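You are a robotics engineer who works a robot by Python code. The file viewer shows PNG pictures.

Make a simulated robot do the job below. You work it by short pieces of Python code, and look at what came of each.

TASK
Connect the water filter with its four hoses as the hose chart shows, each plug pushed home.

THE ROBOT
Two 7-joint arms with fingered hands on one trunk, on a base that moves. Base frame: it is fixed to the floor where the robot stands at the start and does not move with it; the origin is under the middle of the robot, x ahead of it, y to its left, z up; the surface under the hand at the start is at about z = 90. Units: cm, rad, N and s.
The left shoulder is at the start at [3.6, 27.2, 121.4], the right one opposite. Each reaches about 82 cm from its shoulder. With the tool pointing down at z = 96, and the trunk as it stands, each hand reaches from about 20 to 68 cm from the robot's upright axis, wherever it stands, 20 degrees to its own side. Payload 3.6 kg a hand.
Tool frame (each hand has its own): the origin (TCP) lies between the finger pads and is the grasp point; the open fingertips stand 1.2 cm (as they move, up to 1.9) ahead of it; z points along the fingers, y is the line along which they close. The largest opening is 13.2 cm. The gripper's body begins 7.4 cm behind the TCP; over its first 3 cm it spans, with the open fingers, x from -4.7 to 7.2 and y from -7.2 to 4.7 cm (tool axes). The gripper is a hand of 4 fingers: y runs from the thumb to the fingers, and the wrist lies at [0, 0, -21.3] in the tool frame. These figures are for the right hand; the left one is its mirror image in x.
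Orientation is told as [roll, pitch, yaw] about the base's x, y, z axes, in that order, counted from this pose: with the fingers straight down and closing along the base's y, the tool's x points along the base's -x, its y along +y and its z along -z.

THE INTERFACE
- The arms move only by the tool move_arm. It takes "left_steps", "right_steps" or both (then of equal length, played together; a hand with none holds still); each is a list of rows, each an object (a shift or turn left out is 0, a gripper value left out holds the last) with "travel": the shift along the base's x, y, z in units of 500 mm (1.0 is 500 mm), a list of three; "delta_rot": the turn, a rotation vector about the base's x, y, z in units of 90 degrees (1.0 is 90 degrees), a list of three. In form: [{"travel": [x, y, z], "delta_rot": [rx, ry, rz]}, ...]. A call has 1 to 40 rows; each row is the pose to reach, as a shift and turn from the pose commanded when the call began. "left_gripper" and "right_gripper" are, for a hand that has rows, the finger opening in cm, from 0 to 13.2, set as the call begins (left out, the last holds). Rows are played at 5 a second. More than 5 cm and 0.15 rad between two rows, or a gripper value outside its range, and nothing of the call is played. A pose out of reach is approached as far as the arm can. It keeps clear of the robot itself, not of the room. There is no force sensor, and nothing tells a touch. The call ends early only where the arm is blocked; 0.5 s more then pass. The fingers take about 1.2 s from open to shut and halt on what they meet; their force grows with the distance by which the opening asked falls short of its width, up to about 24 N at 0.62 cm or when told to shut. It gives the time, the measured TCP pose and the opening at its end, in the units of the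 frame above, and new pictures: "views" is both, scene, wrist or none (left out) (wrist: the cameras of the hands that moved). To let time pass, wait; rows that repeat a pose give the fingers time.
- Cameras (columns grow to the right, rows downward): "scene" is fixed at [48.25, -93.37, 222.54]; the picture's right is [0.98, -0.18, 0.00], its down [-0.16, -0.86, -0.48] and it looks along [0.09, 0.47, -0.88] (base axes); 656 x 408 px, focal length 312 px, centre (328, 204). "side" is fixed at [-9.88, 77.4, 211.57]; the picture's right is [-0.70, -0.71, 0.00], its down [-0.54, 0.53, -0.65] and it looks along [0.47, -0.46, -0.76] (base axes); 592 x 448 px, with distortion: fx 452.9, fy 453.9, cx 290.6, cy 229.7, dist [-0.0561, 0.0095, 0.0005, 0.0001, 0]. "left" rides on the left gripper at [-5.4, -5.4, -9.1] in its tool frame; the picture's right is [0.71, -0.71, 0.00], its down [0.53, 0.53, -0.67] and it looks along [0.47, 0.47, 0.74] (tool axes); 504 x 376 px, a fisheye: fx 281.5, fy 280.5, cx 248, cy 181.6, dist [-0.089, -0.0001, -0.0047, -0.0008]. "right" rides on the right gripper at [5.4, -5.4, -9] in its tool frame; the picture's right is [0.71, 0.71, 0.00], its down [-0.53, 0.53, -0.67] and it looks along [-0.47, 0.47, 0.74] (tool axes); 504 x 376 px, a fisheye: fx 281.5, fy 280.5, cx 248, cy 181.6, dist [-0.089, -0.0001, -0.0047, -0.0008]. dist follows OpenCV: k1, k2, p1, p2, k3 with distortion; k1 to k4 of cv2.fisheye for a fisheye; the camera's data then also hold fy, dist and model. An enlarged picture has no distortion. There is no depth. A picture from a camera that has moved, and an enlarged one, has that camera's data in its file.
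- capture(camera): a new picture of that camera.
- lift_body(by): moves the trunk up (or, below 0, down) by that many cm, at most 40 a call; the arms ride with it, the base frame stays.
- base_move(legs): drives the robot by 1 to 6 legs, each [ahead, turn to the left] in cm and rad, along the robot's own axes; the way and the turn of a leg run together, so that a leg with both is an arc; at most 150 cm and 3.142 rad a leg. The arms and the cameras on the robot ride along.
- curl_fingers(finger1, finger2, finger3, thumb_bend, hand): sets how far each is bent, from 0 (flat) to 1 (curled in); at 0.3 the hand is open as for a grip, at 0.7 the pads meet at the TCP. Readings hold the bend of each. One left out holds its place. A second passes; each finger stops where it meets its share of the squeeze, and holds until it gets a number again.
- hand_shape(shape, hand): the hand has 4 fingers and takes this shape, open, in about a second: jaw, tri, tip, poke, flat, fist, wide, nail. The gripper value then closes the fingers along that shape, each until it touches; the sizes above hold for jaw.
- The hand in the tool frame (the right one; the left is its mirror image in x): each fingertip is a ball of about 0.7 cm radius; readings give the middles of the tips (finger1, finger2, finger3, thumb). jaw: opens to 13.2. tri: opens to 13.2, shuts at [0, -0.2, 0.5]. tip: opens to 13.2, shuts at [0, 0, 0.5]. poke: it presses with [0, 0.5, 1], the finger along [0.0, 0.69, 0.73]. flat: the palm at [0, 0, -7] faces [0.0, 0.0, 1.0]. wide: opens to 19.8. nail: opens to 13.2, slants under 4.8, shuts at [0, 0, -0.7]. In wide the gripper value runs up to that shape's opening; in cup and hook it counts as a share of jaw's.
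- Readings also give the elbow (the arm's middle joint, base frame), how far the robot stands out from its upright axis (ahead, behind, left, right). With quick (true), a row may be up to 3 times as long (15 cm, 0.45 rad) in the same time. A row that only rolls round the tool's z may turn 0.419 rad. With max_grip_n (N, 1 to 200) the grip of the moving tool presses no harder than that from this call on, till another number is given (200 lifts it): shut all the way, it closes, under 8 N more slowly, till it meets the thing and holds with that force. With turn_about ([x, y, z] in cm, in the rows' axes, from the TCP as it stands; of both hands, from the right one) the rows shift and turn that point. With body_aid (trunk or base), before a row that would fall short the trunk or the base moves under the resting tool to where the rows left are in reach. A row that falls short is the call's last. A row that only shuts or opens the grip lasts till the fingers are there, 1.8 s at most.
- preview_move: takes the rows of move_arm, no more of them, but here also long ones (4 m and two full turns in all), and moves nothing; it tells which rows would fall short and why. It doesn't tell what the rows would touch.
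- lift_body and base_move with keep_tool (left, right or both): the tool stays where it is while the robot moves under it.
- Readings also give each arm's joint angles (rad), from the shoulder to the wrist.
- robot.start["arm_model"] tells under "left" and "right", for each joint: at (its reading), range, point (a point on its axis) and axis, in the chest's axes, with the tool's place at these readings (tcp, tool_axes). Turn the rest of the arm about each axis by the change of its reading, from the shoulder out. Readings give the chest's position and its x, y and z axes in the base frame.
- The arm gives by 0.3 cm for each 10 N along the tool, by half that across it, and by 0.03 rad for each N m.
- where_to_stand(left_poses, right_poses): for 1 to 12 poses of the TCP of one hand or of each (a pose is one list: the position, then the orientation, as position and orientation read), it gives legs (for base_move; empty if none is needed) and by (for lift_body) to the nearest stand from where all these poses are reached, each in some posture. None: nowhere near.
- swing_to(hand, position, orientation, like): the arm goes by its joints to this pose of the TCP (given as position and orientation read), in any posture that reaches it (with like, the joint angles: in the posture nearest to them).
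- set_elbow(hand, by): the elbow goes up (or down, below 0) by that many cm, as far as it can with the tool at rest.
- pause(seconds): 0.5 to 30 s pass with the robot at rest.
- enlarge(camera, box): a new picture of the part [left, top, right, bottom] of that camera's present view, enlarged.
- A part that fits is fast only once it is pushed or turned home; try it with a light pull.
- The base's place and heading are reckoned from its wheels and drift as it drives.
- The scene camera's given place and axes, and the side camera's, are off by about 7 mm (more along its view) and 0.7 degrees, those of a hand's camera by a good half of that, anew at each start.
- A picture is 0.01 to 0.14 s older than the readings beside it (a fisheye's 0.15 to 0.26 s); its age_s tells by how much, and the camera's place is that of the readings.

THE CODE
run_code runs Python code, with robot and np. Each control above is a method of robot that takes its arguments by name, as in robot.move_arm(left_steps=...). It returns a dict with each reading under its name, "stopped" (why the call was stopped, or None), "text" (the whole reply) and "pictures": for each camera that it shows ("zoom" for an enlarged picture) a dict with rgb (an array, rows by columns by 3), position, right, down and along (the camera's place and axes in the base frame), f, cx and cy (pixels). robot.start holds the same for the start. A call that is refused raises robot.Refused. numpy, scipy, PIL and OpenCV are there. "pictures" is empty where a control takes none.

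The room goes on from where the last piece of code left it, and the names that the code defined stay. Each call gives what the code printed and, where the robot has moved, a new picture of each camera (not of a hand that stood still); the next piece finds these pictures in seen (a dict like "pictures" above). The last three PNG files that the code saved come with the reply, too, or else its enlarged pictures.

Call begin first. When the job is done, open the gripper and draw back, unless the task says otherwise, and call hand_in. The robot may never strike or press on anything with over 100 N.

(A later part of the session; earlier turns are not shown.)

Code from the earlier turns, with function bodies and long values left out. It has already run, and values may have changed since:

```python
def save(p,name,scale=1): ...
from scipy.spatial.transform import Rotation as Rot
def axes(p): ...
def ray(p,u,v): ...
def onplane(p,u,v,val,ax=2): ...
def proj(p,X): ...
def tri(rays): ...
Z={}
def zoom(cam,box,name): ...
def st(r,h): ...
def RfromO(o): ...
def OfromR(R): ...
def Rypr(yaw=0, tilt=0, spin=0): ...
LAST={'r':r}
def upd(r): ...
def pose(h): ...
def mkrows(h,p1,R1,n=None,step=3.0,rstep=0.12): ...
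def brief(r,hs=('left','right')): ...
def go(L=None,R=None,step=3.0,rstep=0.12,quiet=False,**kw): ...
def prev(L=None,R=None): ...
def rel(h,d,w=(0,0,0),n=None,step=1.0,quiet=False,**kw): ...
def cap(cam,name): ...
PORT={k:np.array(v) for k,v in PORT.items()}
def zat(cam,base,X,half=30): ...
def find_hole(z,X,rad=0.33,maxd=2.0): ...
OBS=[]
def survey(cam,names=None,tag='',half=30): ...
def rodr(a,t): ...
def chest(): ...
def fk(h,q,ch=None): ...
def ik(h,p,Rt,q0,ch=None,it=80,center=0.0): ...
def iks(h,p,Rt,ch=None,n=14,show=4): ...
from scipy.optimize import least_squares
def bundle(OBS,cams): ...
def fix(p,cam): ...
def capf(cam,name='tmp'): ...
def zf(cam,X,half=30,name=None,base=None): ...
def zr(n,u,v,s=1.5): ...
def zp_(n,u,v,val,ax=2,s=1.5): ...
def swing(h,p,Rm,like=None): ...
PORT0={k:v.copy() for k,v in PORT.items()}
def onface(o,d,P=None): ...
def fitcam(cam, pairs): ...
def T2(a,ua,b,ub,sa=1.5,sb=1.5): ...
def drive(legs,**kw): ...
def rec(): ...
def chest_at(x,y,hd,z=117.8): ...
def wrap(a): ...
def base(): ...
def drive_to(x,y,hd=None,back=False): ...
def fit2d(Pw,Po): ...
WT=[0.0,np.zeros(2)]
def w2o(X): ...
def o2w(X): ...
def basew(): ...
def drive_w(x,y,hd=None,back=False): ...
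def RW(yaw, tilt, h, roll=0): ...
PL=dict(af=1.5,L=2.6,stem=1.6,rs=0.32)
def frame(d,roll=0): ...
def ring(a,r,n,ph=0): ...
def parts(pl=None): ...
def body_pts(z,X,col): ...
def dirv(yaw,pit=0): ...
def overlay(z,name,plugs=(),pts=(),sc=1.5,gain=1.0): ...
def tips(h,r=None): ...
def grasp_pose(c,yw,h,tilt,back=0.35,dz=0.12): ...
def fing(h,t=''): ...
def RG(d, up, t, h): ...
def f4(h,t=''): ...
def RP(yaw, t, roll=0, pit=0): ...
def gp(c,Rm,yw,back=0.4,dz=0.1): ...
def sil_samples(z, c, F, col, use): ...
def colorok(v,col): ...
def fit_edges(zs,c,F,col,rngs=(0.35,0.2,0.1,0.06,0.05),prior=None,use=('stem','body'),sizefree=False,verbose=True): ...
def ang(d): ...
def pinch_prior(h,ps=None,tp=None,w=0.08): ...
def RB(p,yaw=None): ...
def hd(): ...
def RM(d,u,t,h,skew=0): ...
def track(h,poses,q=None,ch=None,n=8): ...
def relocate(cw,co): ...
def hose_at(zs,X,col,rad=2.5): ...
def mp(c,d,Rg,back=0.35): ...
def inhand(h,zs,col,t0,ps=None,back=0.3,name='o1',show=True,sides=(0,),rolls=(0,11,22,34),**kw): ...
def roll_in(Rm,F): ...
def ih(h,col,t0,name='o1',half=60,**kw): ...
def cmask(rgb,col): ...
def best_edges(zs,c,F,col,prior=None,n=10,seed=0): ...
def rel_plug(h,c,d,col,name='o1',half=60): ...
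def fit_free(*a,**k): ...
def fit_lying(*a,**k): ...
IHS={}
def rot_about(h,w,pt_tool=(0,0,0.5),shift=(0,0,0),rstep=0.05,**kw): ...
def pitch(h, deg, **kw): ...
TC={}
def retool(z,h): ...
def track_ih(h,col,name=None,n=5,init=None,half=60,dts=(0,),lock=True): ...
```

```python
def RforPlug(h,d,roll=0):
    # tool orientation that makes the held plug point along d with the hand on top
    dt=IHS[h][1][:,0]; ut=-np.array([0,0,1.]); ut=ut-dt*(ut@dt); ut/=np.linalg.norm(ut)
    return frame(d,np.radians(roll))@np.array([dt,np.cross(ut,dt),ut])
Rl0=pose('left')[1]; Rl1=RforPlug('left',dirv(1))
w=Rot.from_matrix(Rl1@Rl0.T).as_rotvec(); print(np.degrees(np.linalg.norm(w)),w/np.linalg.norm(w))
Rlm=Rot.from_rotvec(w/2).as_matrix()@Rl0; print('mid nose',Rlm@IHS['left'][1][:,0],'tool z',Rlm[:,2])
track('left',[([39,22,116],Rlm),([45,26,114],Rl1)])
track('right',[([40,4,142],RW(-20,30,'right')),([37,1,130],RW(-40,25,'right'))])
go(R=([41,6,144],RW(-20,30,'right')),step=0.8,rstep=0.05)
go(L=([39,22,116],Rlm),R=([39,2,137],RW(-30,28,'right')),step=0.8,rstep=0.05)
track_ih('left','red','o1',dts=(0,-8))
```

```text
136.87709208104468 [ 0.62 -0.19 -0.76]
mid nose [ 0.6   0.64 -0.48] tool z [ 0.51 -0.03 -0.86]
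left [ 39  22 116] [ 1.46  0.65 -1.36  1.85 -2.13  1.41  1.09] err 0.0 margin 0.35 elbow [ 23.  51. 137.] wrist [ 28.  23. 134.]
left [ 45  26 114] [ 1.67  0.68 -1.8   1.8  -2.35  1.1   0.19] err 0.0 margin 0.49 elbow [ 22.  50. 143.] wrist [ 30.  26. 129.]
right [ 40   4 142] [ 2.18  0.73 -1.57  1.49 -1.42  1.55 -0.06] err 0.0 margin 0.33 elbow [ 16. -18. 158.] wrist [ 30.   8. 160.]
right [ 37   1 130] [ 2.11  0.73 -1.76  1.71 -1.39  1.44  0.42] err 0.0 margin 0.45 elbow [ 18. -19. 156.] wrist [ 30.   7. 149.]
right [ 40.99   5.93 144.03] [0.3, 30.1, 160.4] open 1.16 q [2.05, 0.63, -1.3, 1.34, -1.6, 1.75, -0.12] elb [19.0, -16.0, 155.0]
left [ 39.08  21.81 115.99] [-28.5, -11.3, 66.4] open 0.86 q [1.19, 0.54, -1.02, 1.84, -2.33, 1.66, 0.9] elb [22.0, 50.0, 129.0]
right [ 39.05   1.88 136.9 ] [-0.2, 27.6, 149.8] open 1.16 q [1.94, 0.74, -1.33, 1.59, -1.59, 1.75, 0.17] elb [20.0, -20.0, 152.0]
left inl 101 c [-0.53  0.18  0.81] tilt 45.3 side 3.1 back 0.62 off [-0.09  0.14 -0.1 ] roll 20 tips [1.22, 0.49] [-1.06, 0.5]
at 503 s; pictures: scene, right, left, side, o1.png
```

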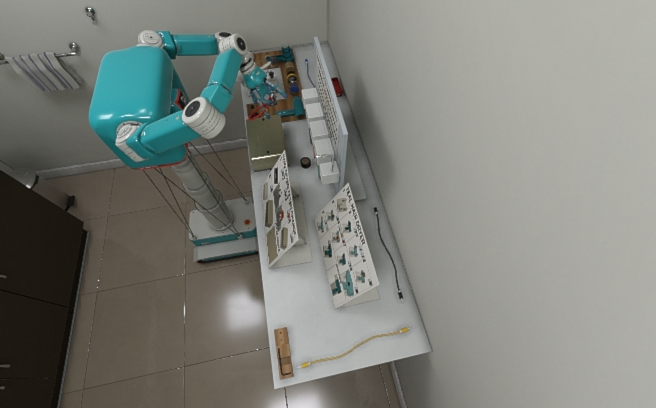

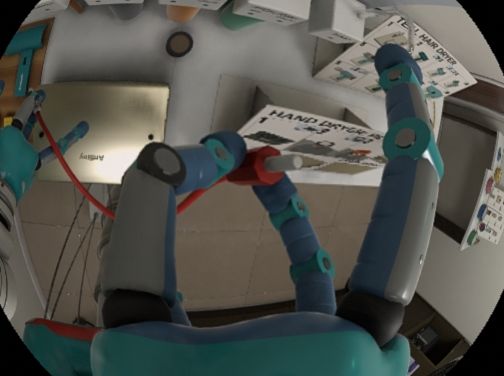

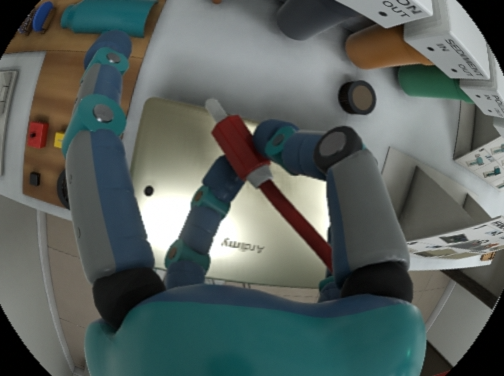

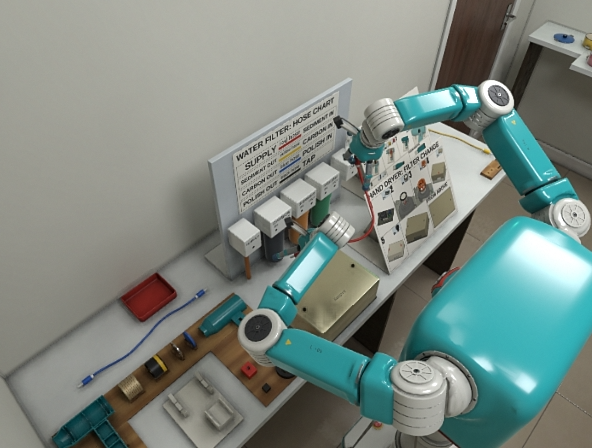

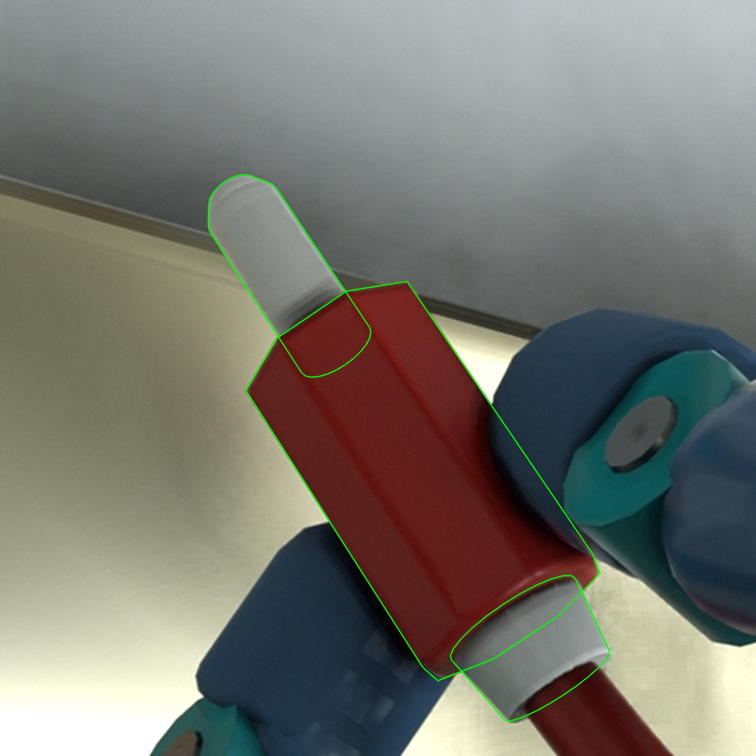

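```python
go(L=([46,25,114],RforPlug('left',dirv(1))),R=([38,2,131],RW(-35,35,'right')),step=0.8,rstep=0.05)
upd(robot.pause(seconds=0.5)); track_ih('left','red','o1',dts=(0,-8))
POBS=[]
def set_ports(dz=0):
    for k in PORT: PORT[k]=w2o(PORT0[k])+[0,0,dz]
def see_ports(cam,names=None,half=30,maxd=2.0,add=True):
    base_=capf(cam); out=[]
    for k in (names or PORT):
        z=zat(cam,base_,PORT[k],half)
        if z is None: continue
        z=fix(z,cam); b=find_hole(z,PORT[k],maxd=maxd)
        if b is None: continue
        o,d=ray(z,b[1][0]+.5,b[1][1]+.5); out.append((k,o,d,len(POBS)))
    print(cam,{k:np.round(onface(o,d)-PORT[k],2)[1:].tolist() for k,o,d,_ in out})
    if add and out: POBS.append(out)
    return out
PZ=[0.0]
def solve_panel():
    def res(x):
        c_,s_=np.cos(x[0]),np.sin(x[0]); out=[]; T=x[4:].reshape(-1,3)
        for i,v in enumerate(POBS):
            for k,o,d,_ in v:
                P=PORT0[k]; X=np.array([c_*P[0]-s_*P[1]+x[1],s_*P[0]+c_*P[1]+x[2],P[2]+x[3]]); out+=list(np.cross(X-o-T[i],d)/0.03)
        return np.r_[out,T.ravel()/0.08,x[3]/0.08,(x[0]-WT[0])/0.03]
    s=least_squares(res,np.r_[WT[0],WT[1],0,np.zeros(3*len(POBS))],loss='soft_l1',f_scale=2); x=s.x
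    WT[0]=x[0]; WT[1]=x[1:3].copy(); PZ[0]=x[3]; set_ports(x[3]); n=sum(len(v) for v in POBS)
    print('panel yaw %.2f dz %.2f rms %.3f views %d'%(np.degrees(x[0]),x[3],np.sqrt((s.fun[:3*n]**2).mean())*0.03,len(POBS)),'SU',PORT['SU'],'PO',PORT['PO'])
def pnorm(): u=PORT['SU']-PORT['PO']; u[2]=0; u/=np.linalg.norm(u); return np.array([u[1],-u[0],0])
set_ports(); see_ports('left',half=40); see_ports('right'); solve_panel()
```

```text
left [ 46.    25.13 114.13] [4.4, -45.2, -5.2] open 0.86 q [1.36, 0.66, -1.4, 1.76, -2.49, 1.32, -0.09] elb [22.0, 52.0, 134.0]
right [ 37.9    2.06 131.14] [0.2, 35.2, 145.1] open 1.16 q [1.89, 0.69, -1.43, 1.75, -1.73, 1.75, 0.44] elb [21.0, -19.0, 150.0]
left inl 101 c [-0.56  0.17  0.75] tilt 42.6 side 3.1 back 0.61 off [-0.11  0.14 -0.13] roll 20 tips [1.19, 0.46] [-1.06, 0.5]
left {'SU': [0.63, 0.45]}
right {'CI': [0.75, 0.59], 'CO': [0.83, 0.68], 'SI': [0.98, 0.79], 'PI': [1.37, 1.06], 'PO': [1.56, 1.14], 'TA': [2.06, 1.35]}
panel yaw -0.20 dz 0.01 rms 0.006 views 2 SU [ 53.8   27.03 109.97] PO [ 54.67  -9.28 109.97]
at 511 s; pictures: scene, right, left, side, o1.png
```

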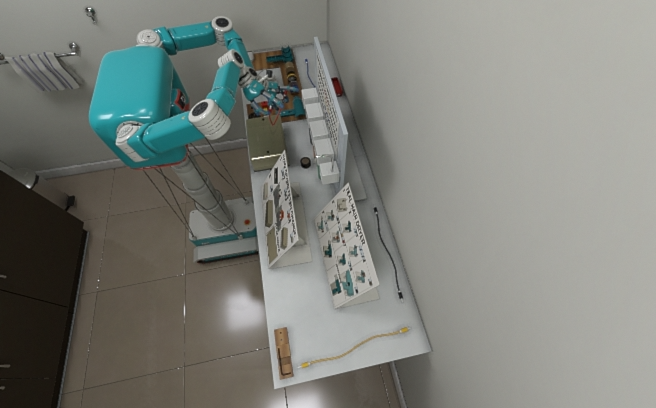

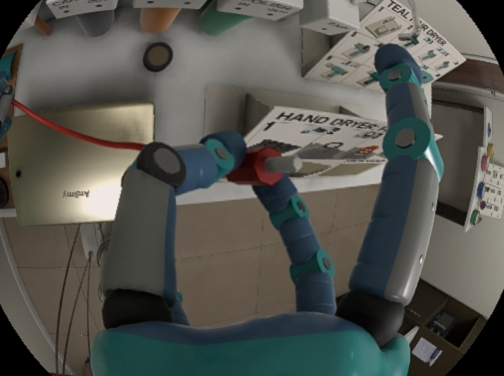

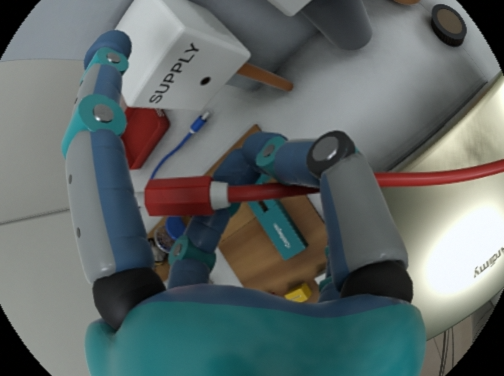

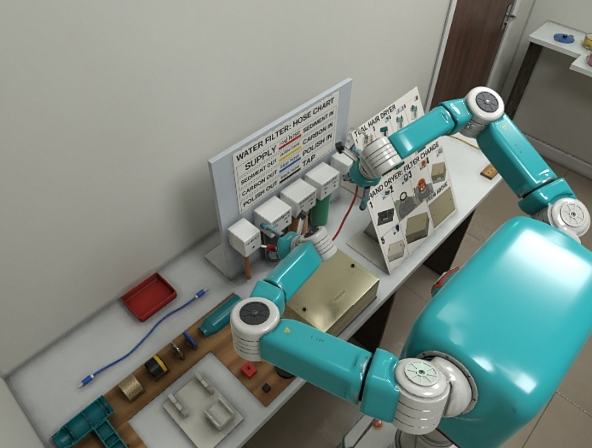

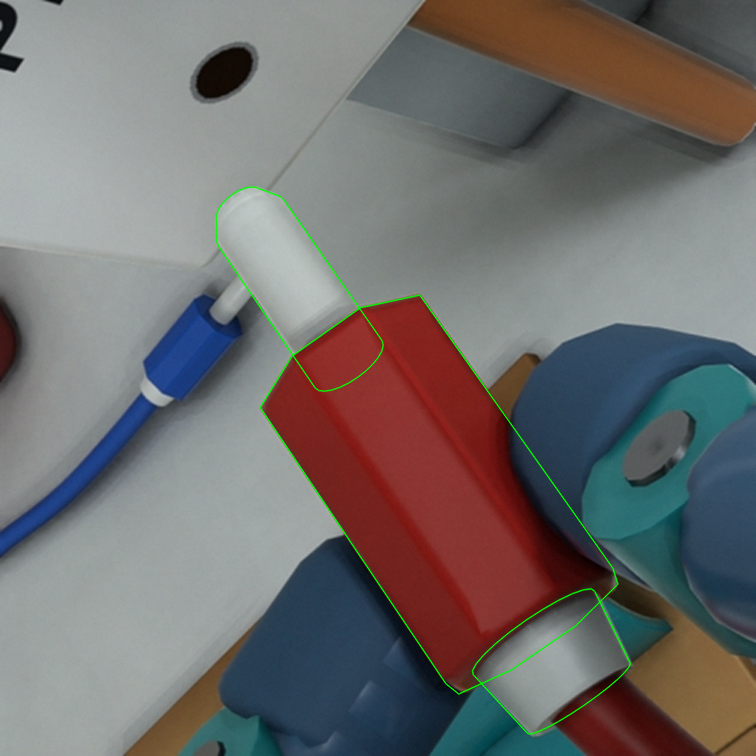

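```python
f4('right'); f4('left')
track_ih('right','red','o1',dts=(-10,-20,-30),n=6)
zf('scene',o2w(pose('left')[0])+[-5,-8,5],35,'s2')
```

```text
open 1.16 [0.27, 0.68, 0.28, 0.66] [[7.59, 0.07, 0.41], [-0.02, 1.02, 0.54], [-7.51, -0.03, 0.38], [0.07, -1.23, 0.47]]
 open 0.85 [0.28, 0.68, 0.28, 0.68] [[-7.55, 0.02, 0.33], [-0.02, 1.19, 0.46], [7.48, 0.02, 0.49], [-0.01, -1.06, 0.5]]
right inl 90 c [ 0.1  -0.05  0.5 ] tilt -38.0 side -0.7 back 0.06 off [ 0.05 -0.05  0.06] roll 31 tips [1.02, 0.54] [-1.23, 0.47]
at 516 s; pictures: o1.png, s2.png
```

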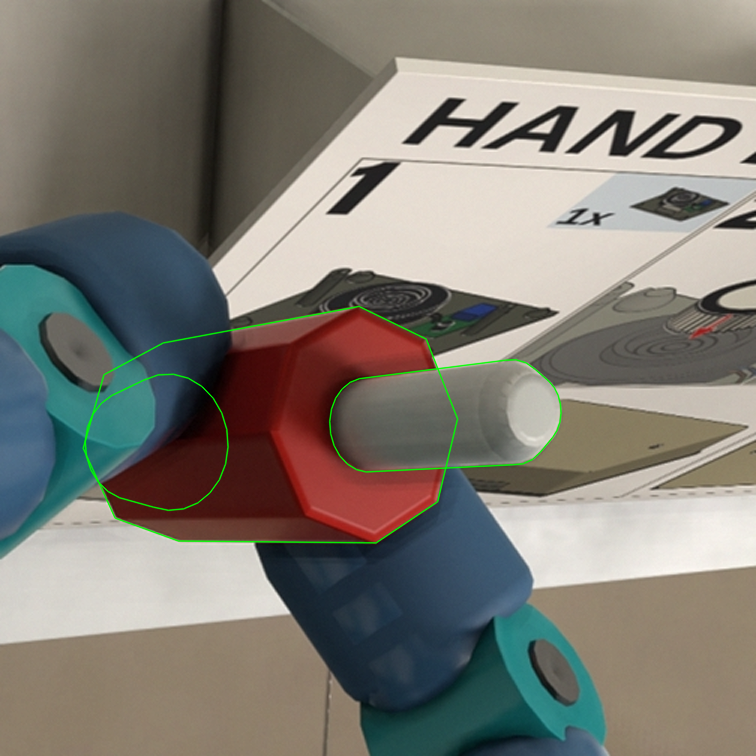

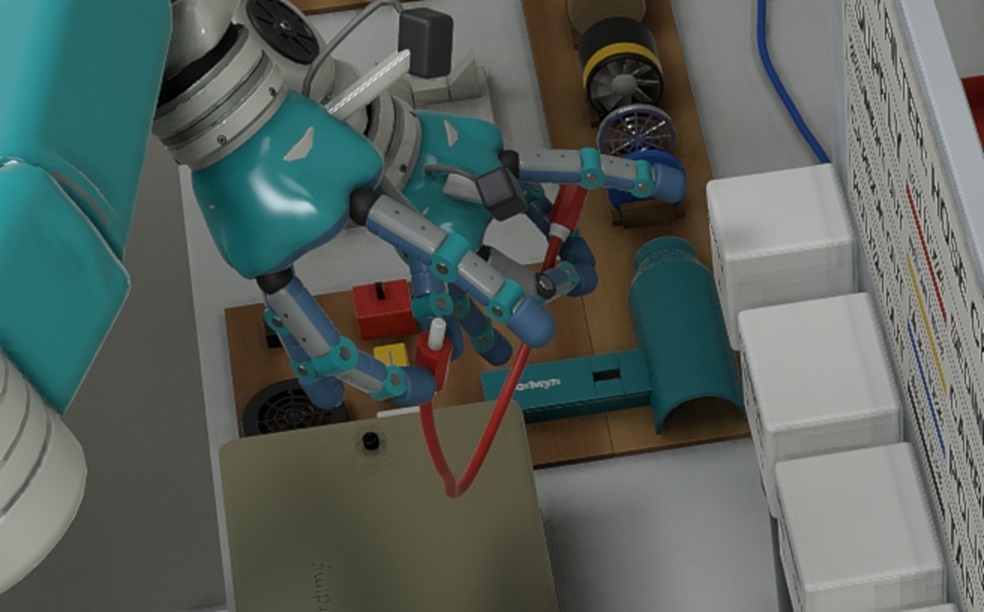

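```python
go(L=([40,22,119],RW(0,35,'left')),R=([40,8,144],RW(-10,30,'right')),step=1)
go(R=([43,15,153],RW(0,30,'right')),step=0.8)
upd(robot.move_arm(left_steps=[{}]*4,left_gripper=8,max_grip_n=200)); upd(robot.pause(seconds=1))
zf('scene',o2w([40,18,120]),40,'s2')
```

```text
left [ 39.98  21.87 118.96] [0.0, -35.2, -0.1] open 0.69 q [1.46, 0.64, -1.28, 1.86, -2.2, 1.52, -0.04] elb [23.0, 50.0, 137.0]
right [ 39.97   8.2  144.07] [-0.5, 30.0, 170.2] open 1.15 q [2.04, 0.64, -1.25, 1.4, -1.59, 1.7, -0.22] elb [19.0, -16.0, 155.0]
right [ 43.07  14.83 152.69] [0.5, 30.0, 180.0] open 1.15 q [2.23, 0.3, -1.22, 0.66, -1.57, 1.72, -0.73] elb [16.0, -5.0, 157.0]
at 527 s; pictures: scene, right, left, side, s2.png
```

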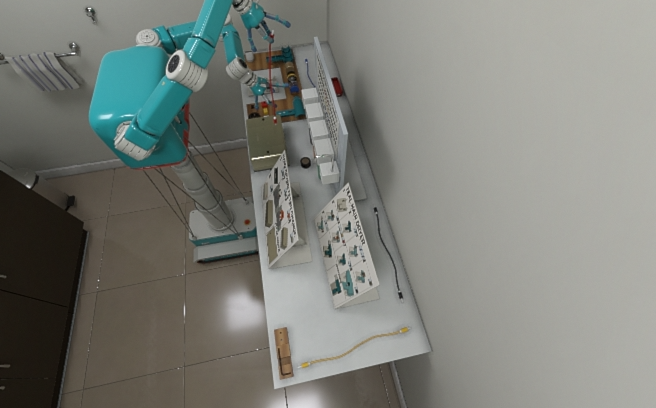

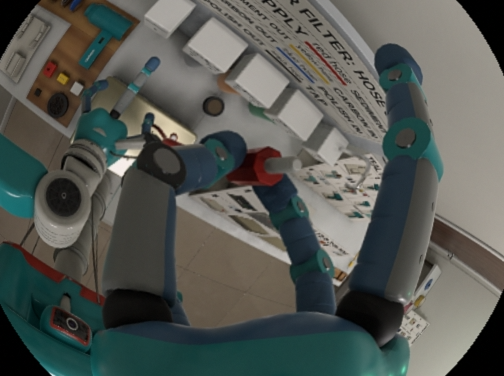

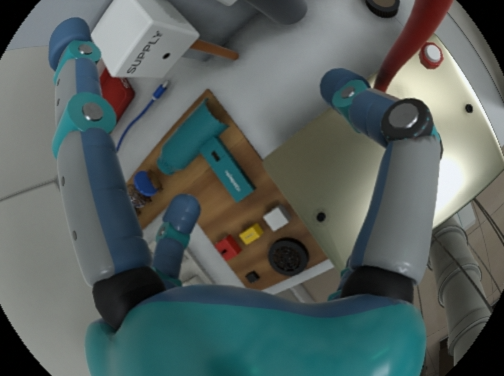

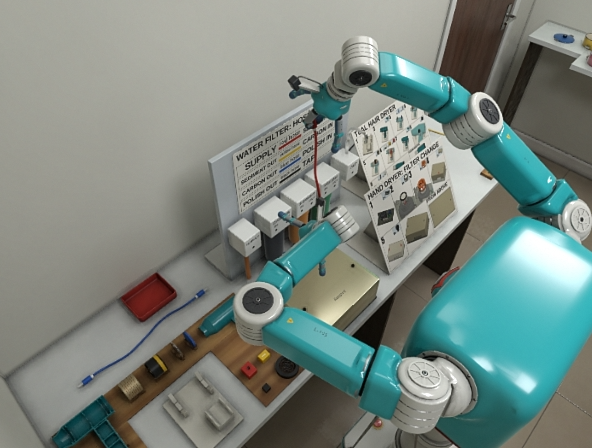

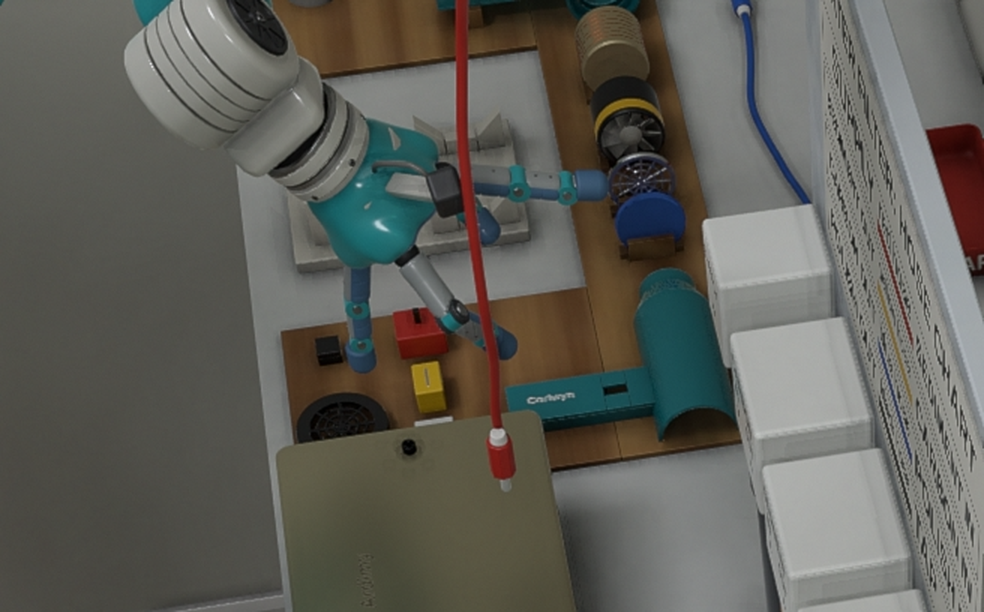

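```python
go(L=([34,32,119],RW(0,35,'left')),step=1.5)
upd(robot.hand_shape(shape='jaw',hand='left'))
u=-dirv(-65); ch_=np.array([40,13.5,112])
go(L=([33,29,117],Rypr(-30,45,120)),left_gripper=5)
Rg=RG([0,0,-1],u,40,'left')
go(L=(ch_+6*u+[0,0,0.5],Rg),step=1.5); upd(robot.pause(seconds=1))
zl=zf('left',ch_,60,'g1'); c1,F1=fit_free([zl],ch_,[0,0,-1],'red')
```

```text
left [ 33.94  32.08 118.82] [0.1, -35.0, -0.2] open 8.06 q [1.34, 0.99, -1.24, 2.26, -2.19, 1.51, -0.0] elb [18.0, 61.0, 138.0]
left [ 33.04  28.79 117.2 ] [-40.7, 20.9, 82.6] open 4.86 q [0.83, 0.94, -0.82, 2.34, -2.41, 1.32, 1.42] elb [13.0, 64.0, 126.0]
left [ 37.62  18.92 112.4 ] [40.2, 32.8, 172.0] open 4.86 q [0.66, 0.5, -0.56, 1.84, -2.1, 1.16, 2.14] elb [12.0, 54.0, 115.0]
plug [ 40.51  14.53 112.34] dir [ 0.01  0.04 -1.  ] af 1.450 L 2.550 rms 0.012
at 540 s; pictures: scene, left, side, g1.png
```

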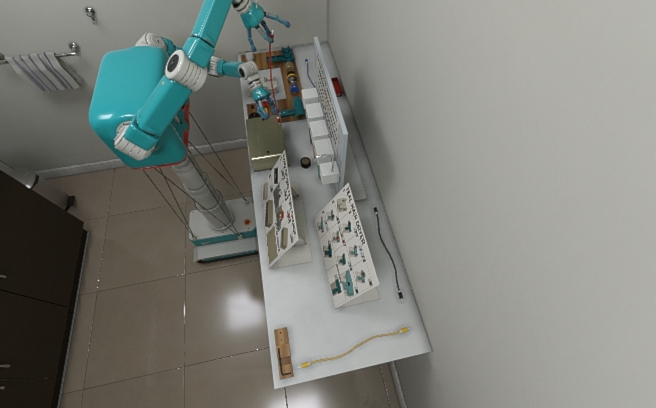

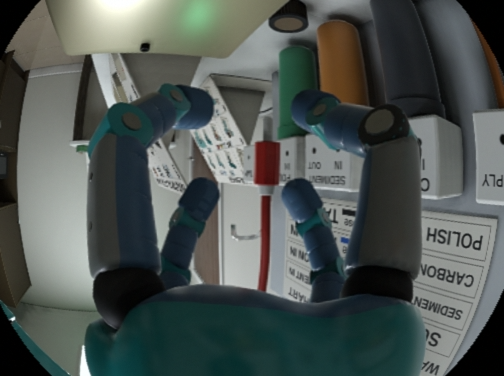

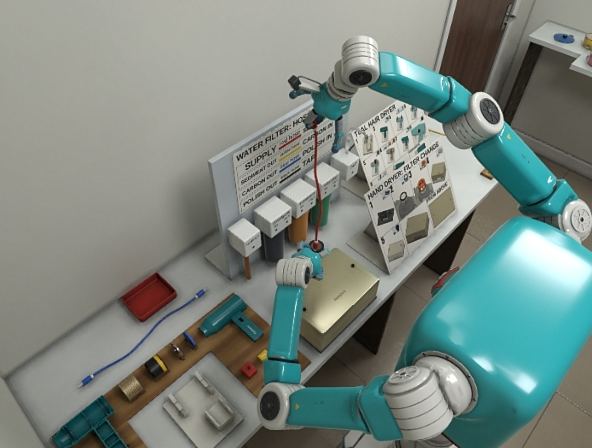

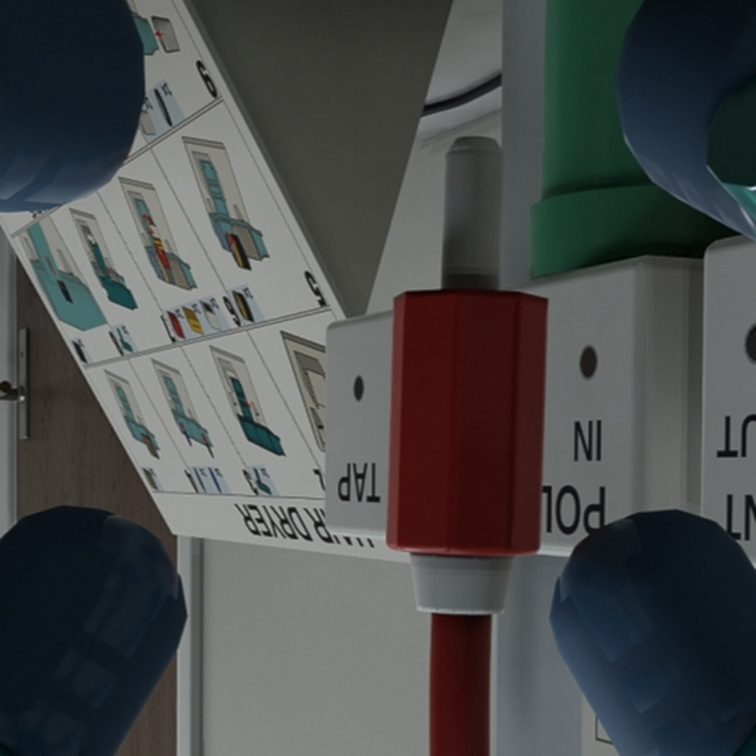

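```python
FR={'left':np.array([-1,-1,0])/np.sqrt(2),'right':np.array([1,-1,0])/np.sqrt(2)}
MODE={'left':'jaw','right':'tip'}
def fvec(h): return FR[h] if MODE[h]=='jaw' else np.array([1. if h=='right' else -1.,0,0])
def rep_ih(h,ct,Ft,t=''):
    f=fvec(h); s=np.cross([0,0,1.],f); dt=Ft[:,0]; e=ct-[0,0,0.5]; n=np.cross(dt,s); n*=np.sign(n[2])
    print(h,t,'tilt %.1f side %.1f | back %.2f out %.2f lat %.2f | roll %.0f'%(np.degrees(np.arctan2(dt[2],dt@f)),np.degrees(np.arcsin(dt@s)),e@dt,e@n,e@s,roll_in(np.eye(3),Ft)),'tip',ct+dt*(PL['L']/2+PL['stem']))
def track_ih(h,col,name=None,n=2,init=None,half=60,dts=(0,),ahead=0.7):
    p,Rm=pose(h); ct,Ft=init or IHS[h]; c=p+Rm@ct; F=Rm@Ft; s=np.cross([0,0,1.],fvec(h))
    z=retool(zf(h,c+ahead*F[:,0],half),h); Z['ih_'+h]=z; best=None; pc=p+0.5*Rm[:,2]
    for dt_ in dts:
        Q=Rot.from_rotvec(-Rm@s*np.radians(dt_)).as_matrix()
        o=best_edges([z],pc+Q@(c-pc),Q@F,col,n=n)
        if best is None or o[2]>best[2]: best=o
    c,F,inl=best; ct=Rm.T@(c-p); Ft=Rm.T@F; rep_ih(h,ct,Ft,'t=%.0f inl %d'%(LAST['r']['clock'],inl))
    if name: overlay(z,name,[(c,F)],gain=1.5)
    IHS[h]=(ct,Ft); return ct,Ft
def see_free(h,c,d,col,name='o1',half=55):
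    z=retool(zf(h,c,half),h); Z['rp']=z; c2,F2=fit_free([z],c,d,col); c3,F3,inl=best_edges([z],c2,F2,col,n=2); p,Rm=pose(h)
    rep_ih(h,Rm.T@(c2-p),Rm.T@F2,'mask'); rep_ih(h,Rm.T@(c3-p),Rm.T@F3,'edge %d'%inl); overlay(z,name,[(c3,F3)],gain=1.5)
    cm=(c2+c3)/2; IHS[h]=(Rm.T@(cm-p),Rm.T@F3); return cm,F3
def tgt(c,d,u,Rg,back,out): return np.array(c)-back*d+out*u-0.5*Rg[:,2]
Rg=RG(F1[:,0],u,40,'left')
go(L=(tgt(c1,F1[:,0],u,Rg,0.1,0.15),Rg),step=0.7,left_gripper=4.4); upd(robot.pause(seconds=0.5))
c2,F2=see_free('left',c1,F1[:,0],'red')
```

```text
left [ 40.01  14.92 112.7 ] [37.5, 33.0, 170.8] open 4.25 q [0.77, 0.39, -0.62, 1.69, -2.17, 1.17, 2.16] elb [15.0, 50.0, 117.0]
plug [ 40.54  14.59 112.23] dir [ 0.06 -0.05 -1.  ] af 1.450 L 2.550 rms 0.012
left mask tilt 45.7 side 0.5 | back 0.17 out 0.17 lat 0.31 | roll 16 tip [-1.19 -1.68  2.82]
left edge 110 tilt 44.8 side -0.0 | back 0.22 out 0.41 lat 0.30 | roll 40 tip [-1.15 -1.57  3.  ]
at 542 s; pictures: scene, left, side, o1.png
```

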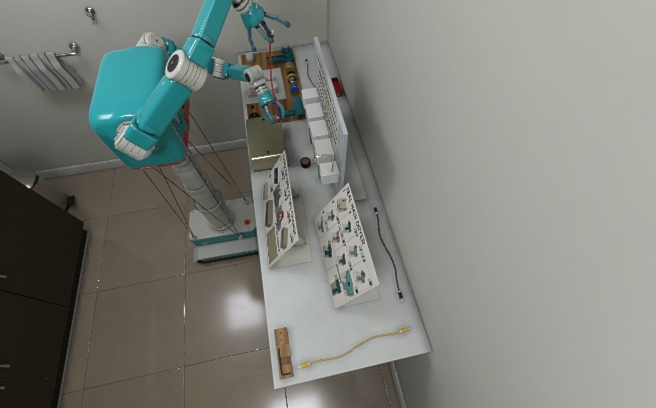

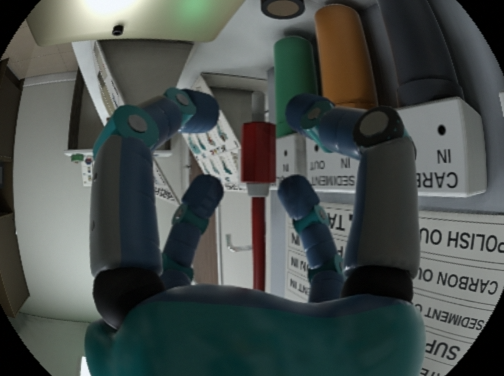

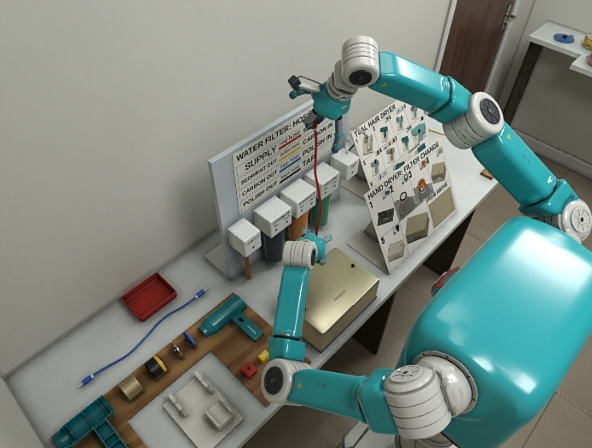

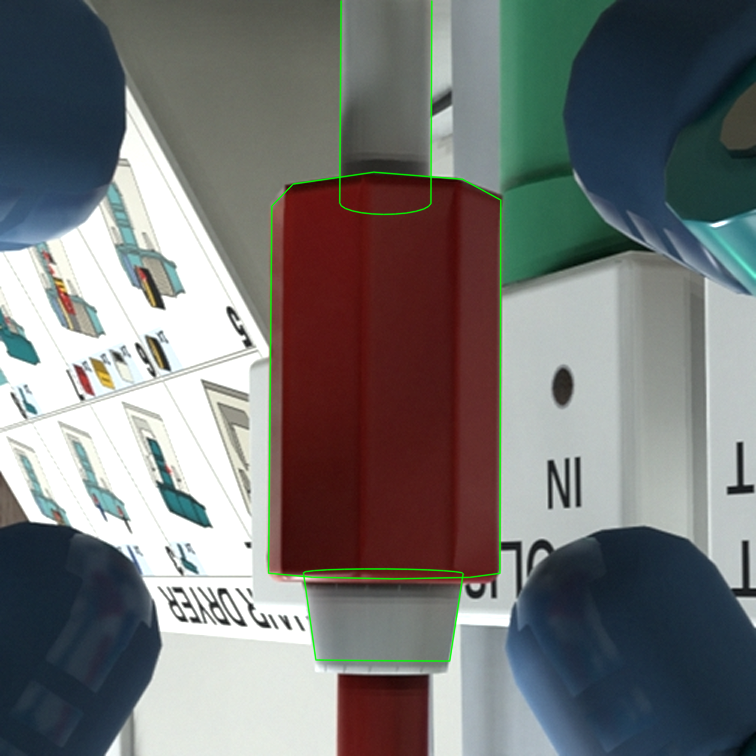

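```python
def center(h,back,out):
    p,Rm=pose(h); ct,Ft=IHS[h]; f=fvec(h); s=np.cross([0,0,1.],f); dt=Ft[:,0]; n=np.cross(dt,s); n*=np.sign(n[2])
    want=np.array([0,0,0.5])+back*dt+out*n; e=Rm@(ct-want); rel(h,e,step=0.3,quiet=True); IHS[h]=(want,Ft); return e
print(center('left',0.1,0.15))
upd(robot.move_arm(left_steps=[{}]*4,left_gripper=0,max_grip_n=4)); f4('left'); track_ih('left','red','o1',dts=(0,8))
upd(robot.move_arm(left_steps=[{}]*3,left_gripper=0,max_grip_n=10)); f4('left'); track_ih('left','red','o2',dts=(0,8))
upd(robot.move_arm(left_steps=[{}]*3,left_gripper=0,max_grip_n=24)); f4('left'); track_ih('left','red','o3',dts=(0,8))
```

```text
[ 0.34 -0.   -0.08]
 open 1.07 [0.67, 0.64, 0.66, 0.68] [[-1.31, 0.04, 0.48], [0.01, 1.51, 0.59], [1.38, 0.07, 0.47], [-0.02, -1.03, 0.59]]
left t=545 inl 54 tilt 38.2 side -1.0 | back 0.08 out -0.05 lat -0.18 | roll 11 tip [-1.85 -1.52  2.3 ]
 open 1.04 [0.67, 0.65, 0.66, 0.68] [[-1.23, -0.02, 0.54], [0.02, 1.46, 0.52], [1.24, -0.01, 0.51], [-0.01, -0.97, 0.49]]
left t=546 inl 57 tilt 36.0 side 0.0 | back 0.05 out -0.08 lat -0.18 | roll 8 tip [-1.86 -1.6   2.18]
 open 1.12 [0.69, 0.65, 0.68, 0.68] [[-0.97, 0.0, 0.42], [0.02, 1.46, 0.52], [1.25, -0.05, 0.43], [-0.01, -0.87, 0.41]]
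left t=547 inl 55 tilt 31.2 side 2.5 | back -0.01 out -0.16 lat -0.20 | roll 13 tip [-1.87 -1.77  1.87]
at 547 s; pictures: scene, left, side, o1.png, o2.png, o3.png
```

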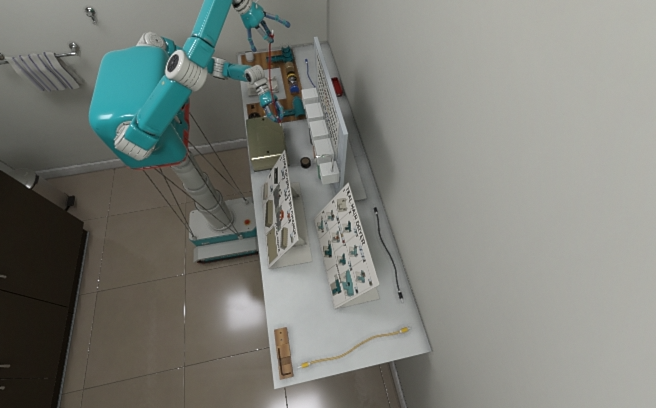

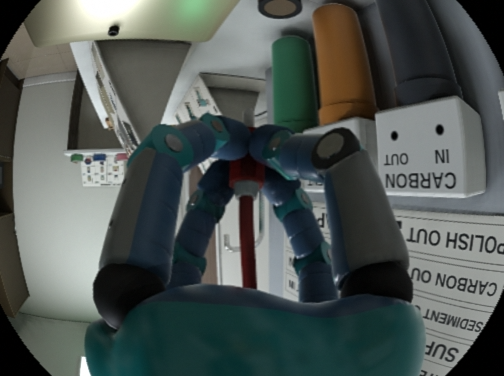

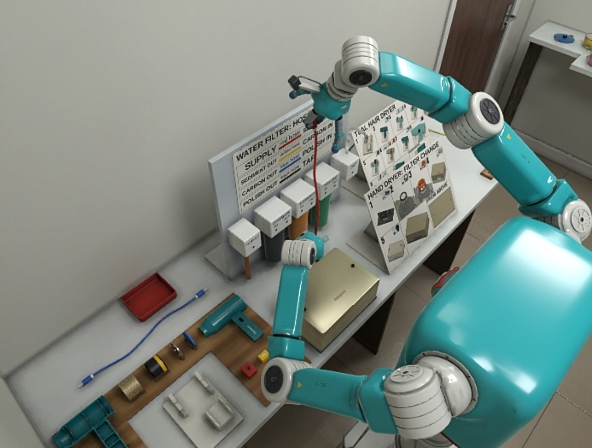

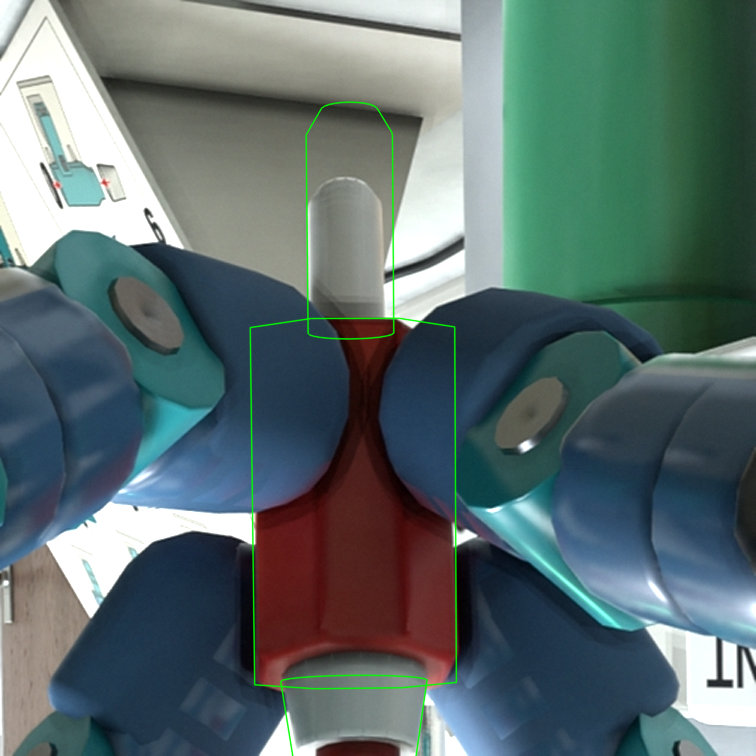

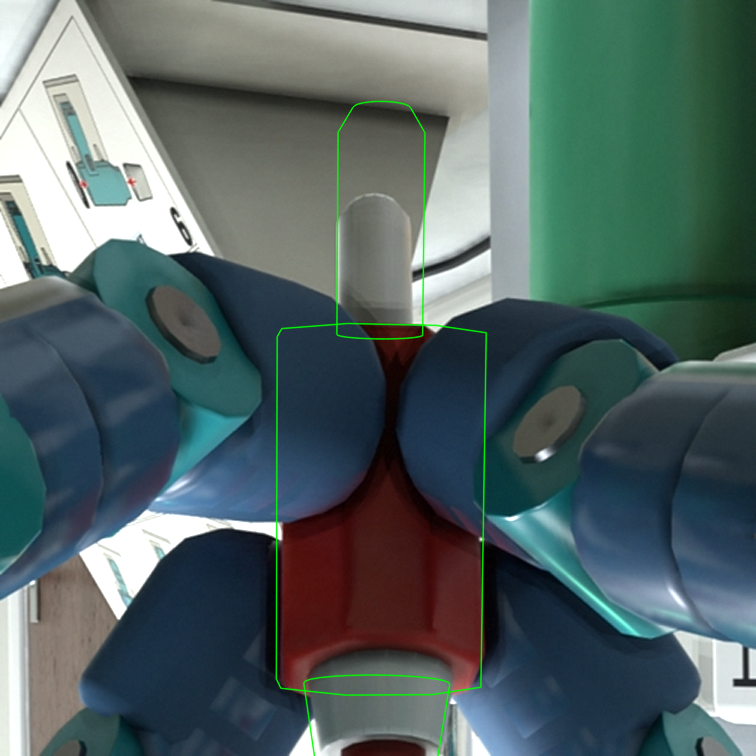

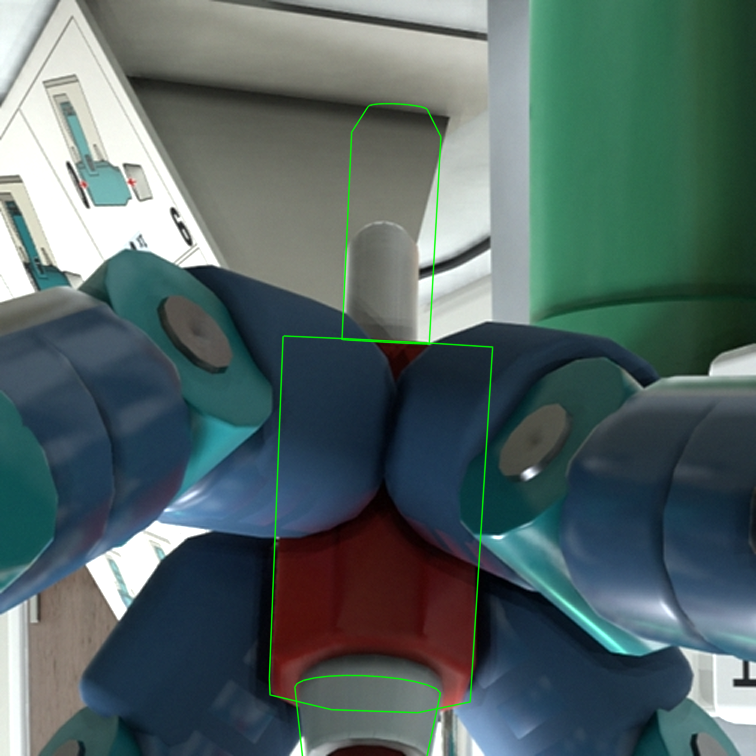

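```python
def guess(h,t,back=0.0,out=0.0,lat=0.0,roll=0):
    f=fvec(h); s=np.cross([0,0,1.],f); t=np.radians(t); d=f*np.cos(t)+np.array([0,0,np.sin(t)]); n=-f*np.sin(t)+np.array([0,0,np.cos(t)])
    return np.array([0,0,0.5])+back*d+out*n+lat*s,np.array([d,s,np.cross(d,s)]).T@Rot.from_euler('x',roll,degrees=True).as_matrix()
def multi(h,zs,col,gs,name='o1'):
    p,Rm=pose(h); res=[]
    for ct,Ft in gs: res.append(best_edges(zs,p+Rm@ct,Rm@Ft,col,n=1))
    res.sort(key=lambda o:-o[2])
    for c,F,inl in res[:3]: rep_ih(h,Rm.T@(c-p),Rm.T@F,'inl %d'%inl)
    c,F,inl=res[0]; IHS[h]=(Rm.T@(c-p),Rm.T@F)
    for i,z in enumerate(zs): overlay(z,name+'_%d'%i,[(c,F)],gain=1.5)
multi('left',[Z['ih_left']],'red',[guess('left',t,b,0.3,-0.15,ro) for t in (54,60,66) for b in (0,0.3) for ro in (0,22)])
upd(robot.pause(seconds=5)); f4('left')
z=retool(zf('left',pose('left')[0]+pose('left')[1]@[0,0,1],60),'left')
multi('left',[z],'red',[guess('left',t,b,0.3,-0.15,ro) for t in (54,60,66) for b in (0,0.3) for ro in (0,22)],'o2')
zf('scene',o2w(pose('left')[0])+[0,0,3],16,'s2')
```

```text
left inl 54 tilt 68.0 side 1.3 | back 0.16 out 0.49 lat -0.21 | roll 40 tip [-0.59 -0.39  3.53]
left inl 54 tilt 68.0 side 1.3 | back 0.16 out 0.49 lat -0.21 | roll 40 tip [-0.59 -0.39  3.54]
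left inl 54 tilt 68.1 side 1.3 | back 0.16 out 0.49 lat -0.21 | roll 40 tip [-0.59 -0.39  3.54]
 open 1.11 [0.7, 0.65, 0.68, 0.68] [[-0.9, 0.02, 0.35], [0.01, 1.66, 0.47], [1.27, -0.04, 0.33], [0.0, -0.68, 0.39]]
left inl 42 tilt 29.0 side 3.8 | back -0.02 out -0.19 lat -0.25 | roll 13 tip [-1.89 -1.82  1.74]
left inl 40 tilt 28.7 side 2.1 | back -0.01 out -0.23 lat -0.27 | roll 13 tip [-2.   -1.77  1.7 ]
left inl 37 tilt 57.9 side 2.6 | back -0.07 out 0.13 lat -0.26 | roll 44 tip [-1.08 -0.9   2.98]
at 559 s; pictures: scene, side, o1_0.png, o2_0.png, s2.png
```

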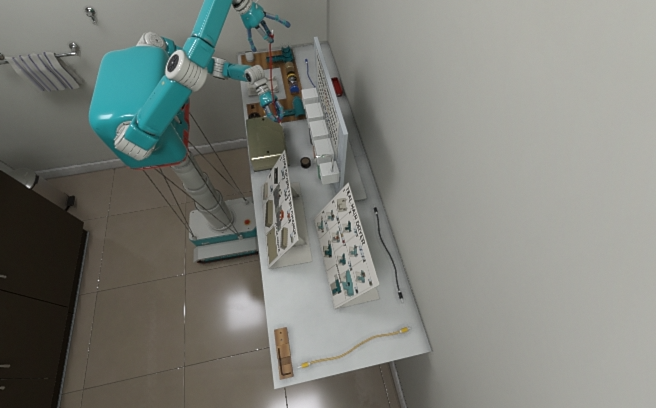

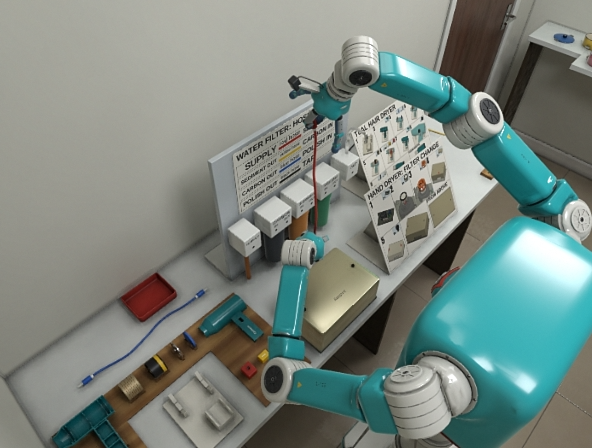

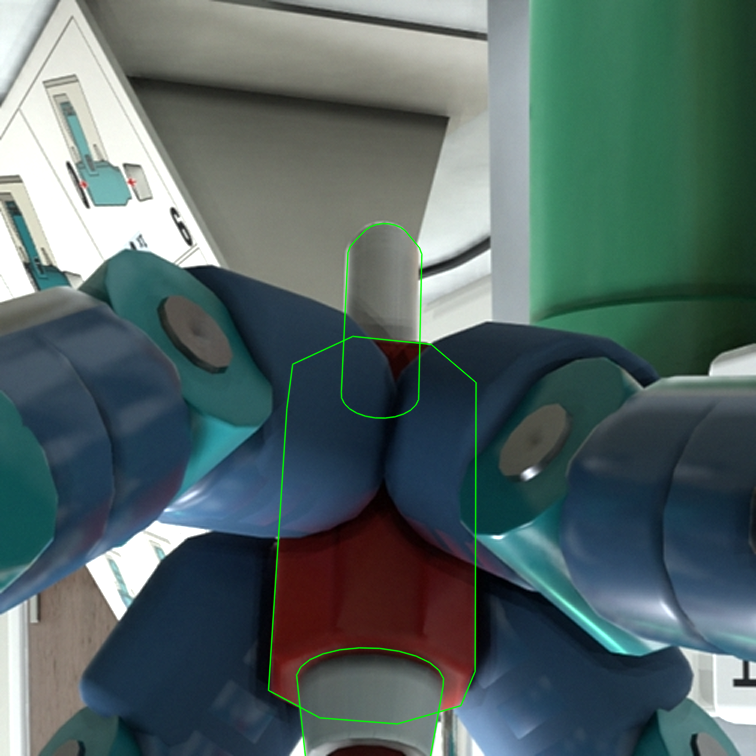

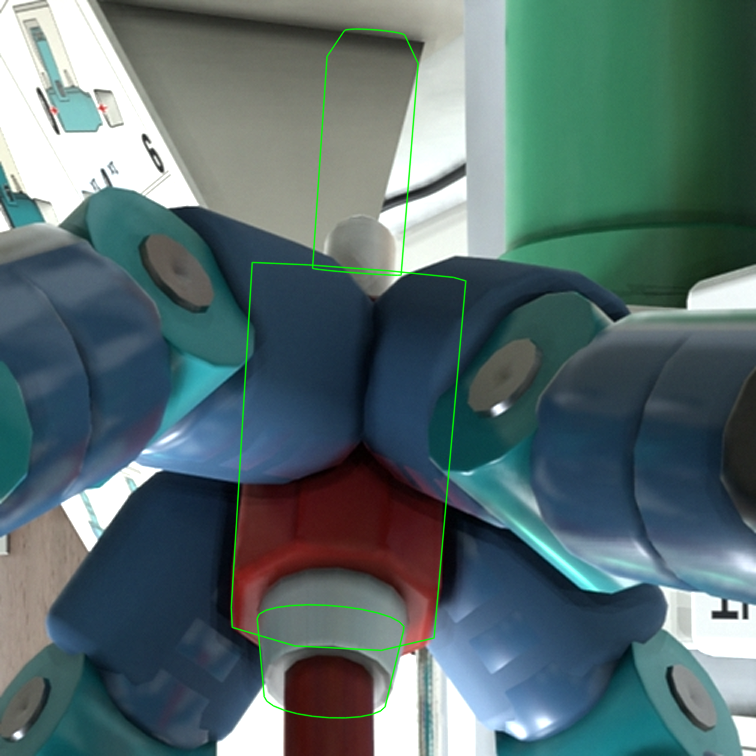

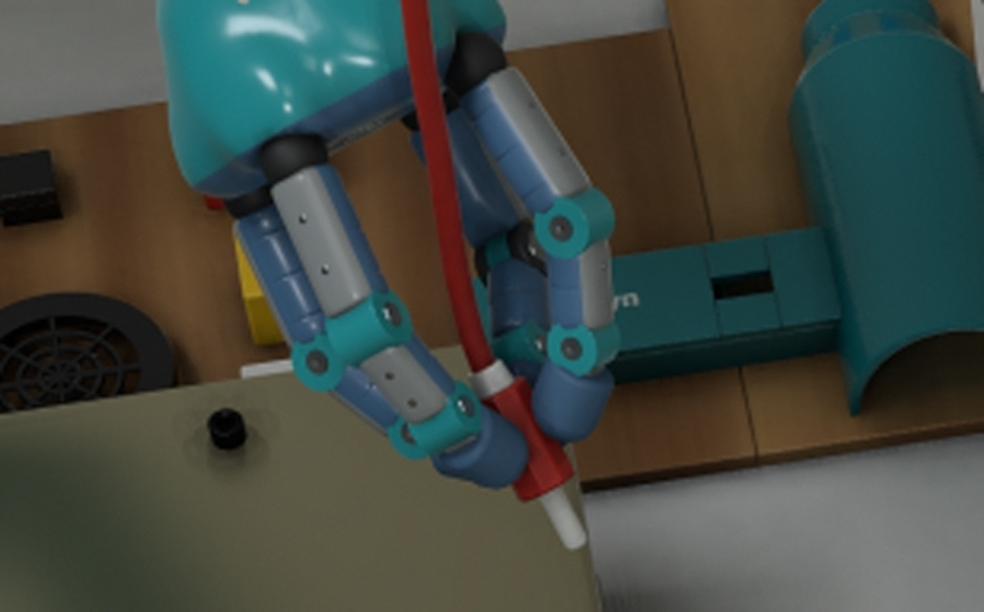

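```python
IHS['left']=guess('left',82,0.2,0.3,-0.2)
def RforPlug(h,d,roll=0):
    # tool orientation that makes the held plug point along d with the hand's front side on top
    dt=IHS[h][1][:,0]; ut=fvec(h)-np.array([0,0,1.]); ut=ut-dt*(ut@dt); ut/=np.linalg.norm(ut)
    return frame(d,np.radians(roll))@np.array([dt,np.cross(ut,dt),ut])
Rl0=pose('left')[1]; Rl1=RG(pnorm(),[0,0,1],80,'left')
Rlm=Rypr(-30,62,130); 
for Ra,Rb in((Rl0,Rlm),(Rlm,Rl1)): print(np.degrees(np.linalg.norm(Rot.from_matrix(Rb@Ra.T).as_rotvec())))
track('left',[([42,20,115],Rlm),([45,26,112],Rl1)])
print(chest()[0])
track('left',[([42,20,115],Rlm),([45,26,112],Rl1),([52,27,110],Rl1)],ch=(chest()[0]-[0,0,12],chest()[1]))
```

```text
78.7444674353983
80.97501538847594
left [ 42  20 115] [ 0.77  0.59 -0.86  1.97 -2.84  1.04  1.5 ] err 0.4 margin 0.00 elbow [ 15.  55. 118.] wrist [ 26.  30. 125.]
left [ 45  26 112] [ 1.86  0.2  -2.47  1.79 -2.81  1.47  2.03] err 5.7 margin 0.00 elbow [ 23.  35. 143.] wrist [ 24.  26. 116.]
[-11.35  14.59 135.53]
left [ 42  20 115] [ 1.18  0.79 -0.99  2.07 -2.57  1.14  1.75] err 0.0 margin 0.27 elbow [ 20.  57. 120.] wrist [ 26.  29. 125.]
left [ 45  26 112] [ 1.95  0.56 -2.15  2.01 -2.83  1.47  1.65] err 0.0 margin 0.01 elbow [ 22.  45. 137.] wrist [ 24.  26. 116.]
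left [ 52  27 110] [ 1.95  0.47 -2.29  1.73 -2.84  1.23  1.74] err 0.0 margin 0.00 elbow [ 22.  42. 136.] wrist [ 31.  27. 114.]
at 559 s; pictures: none, as the robot has not moved
```

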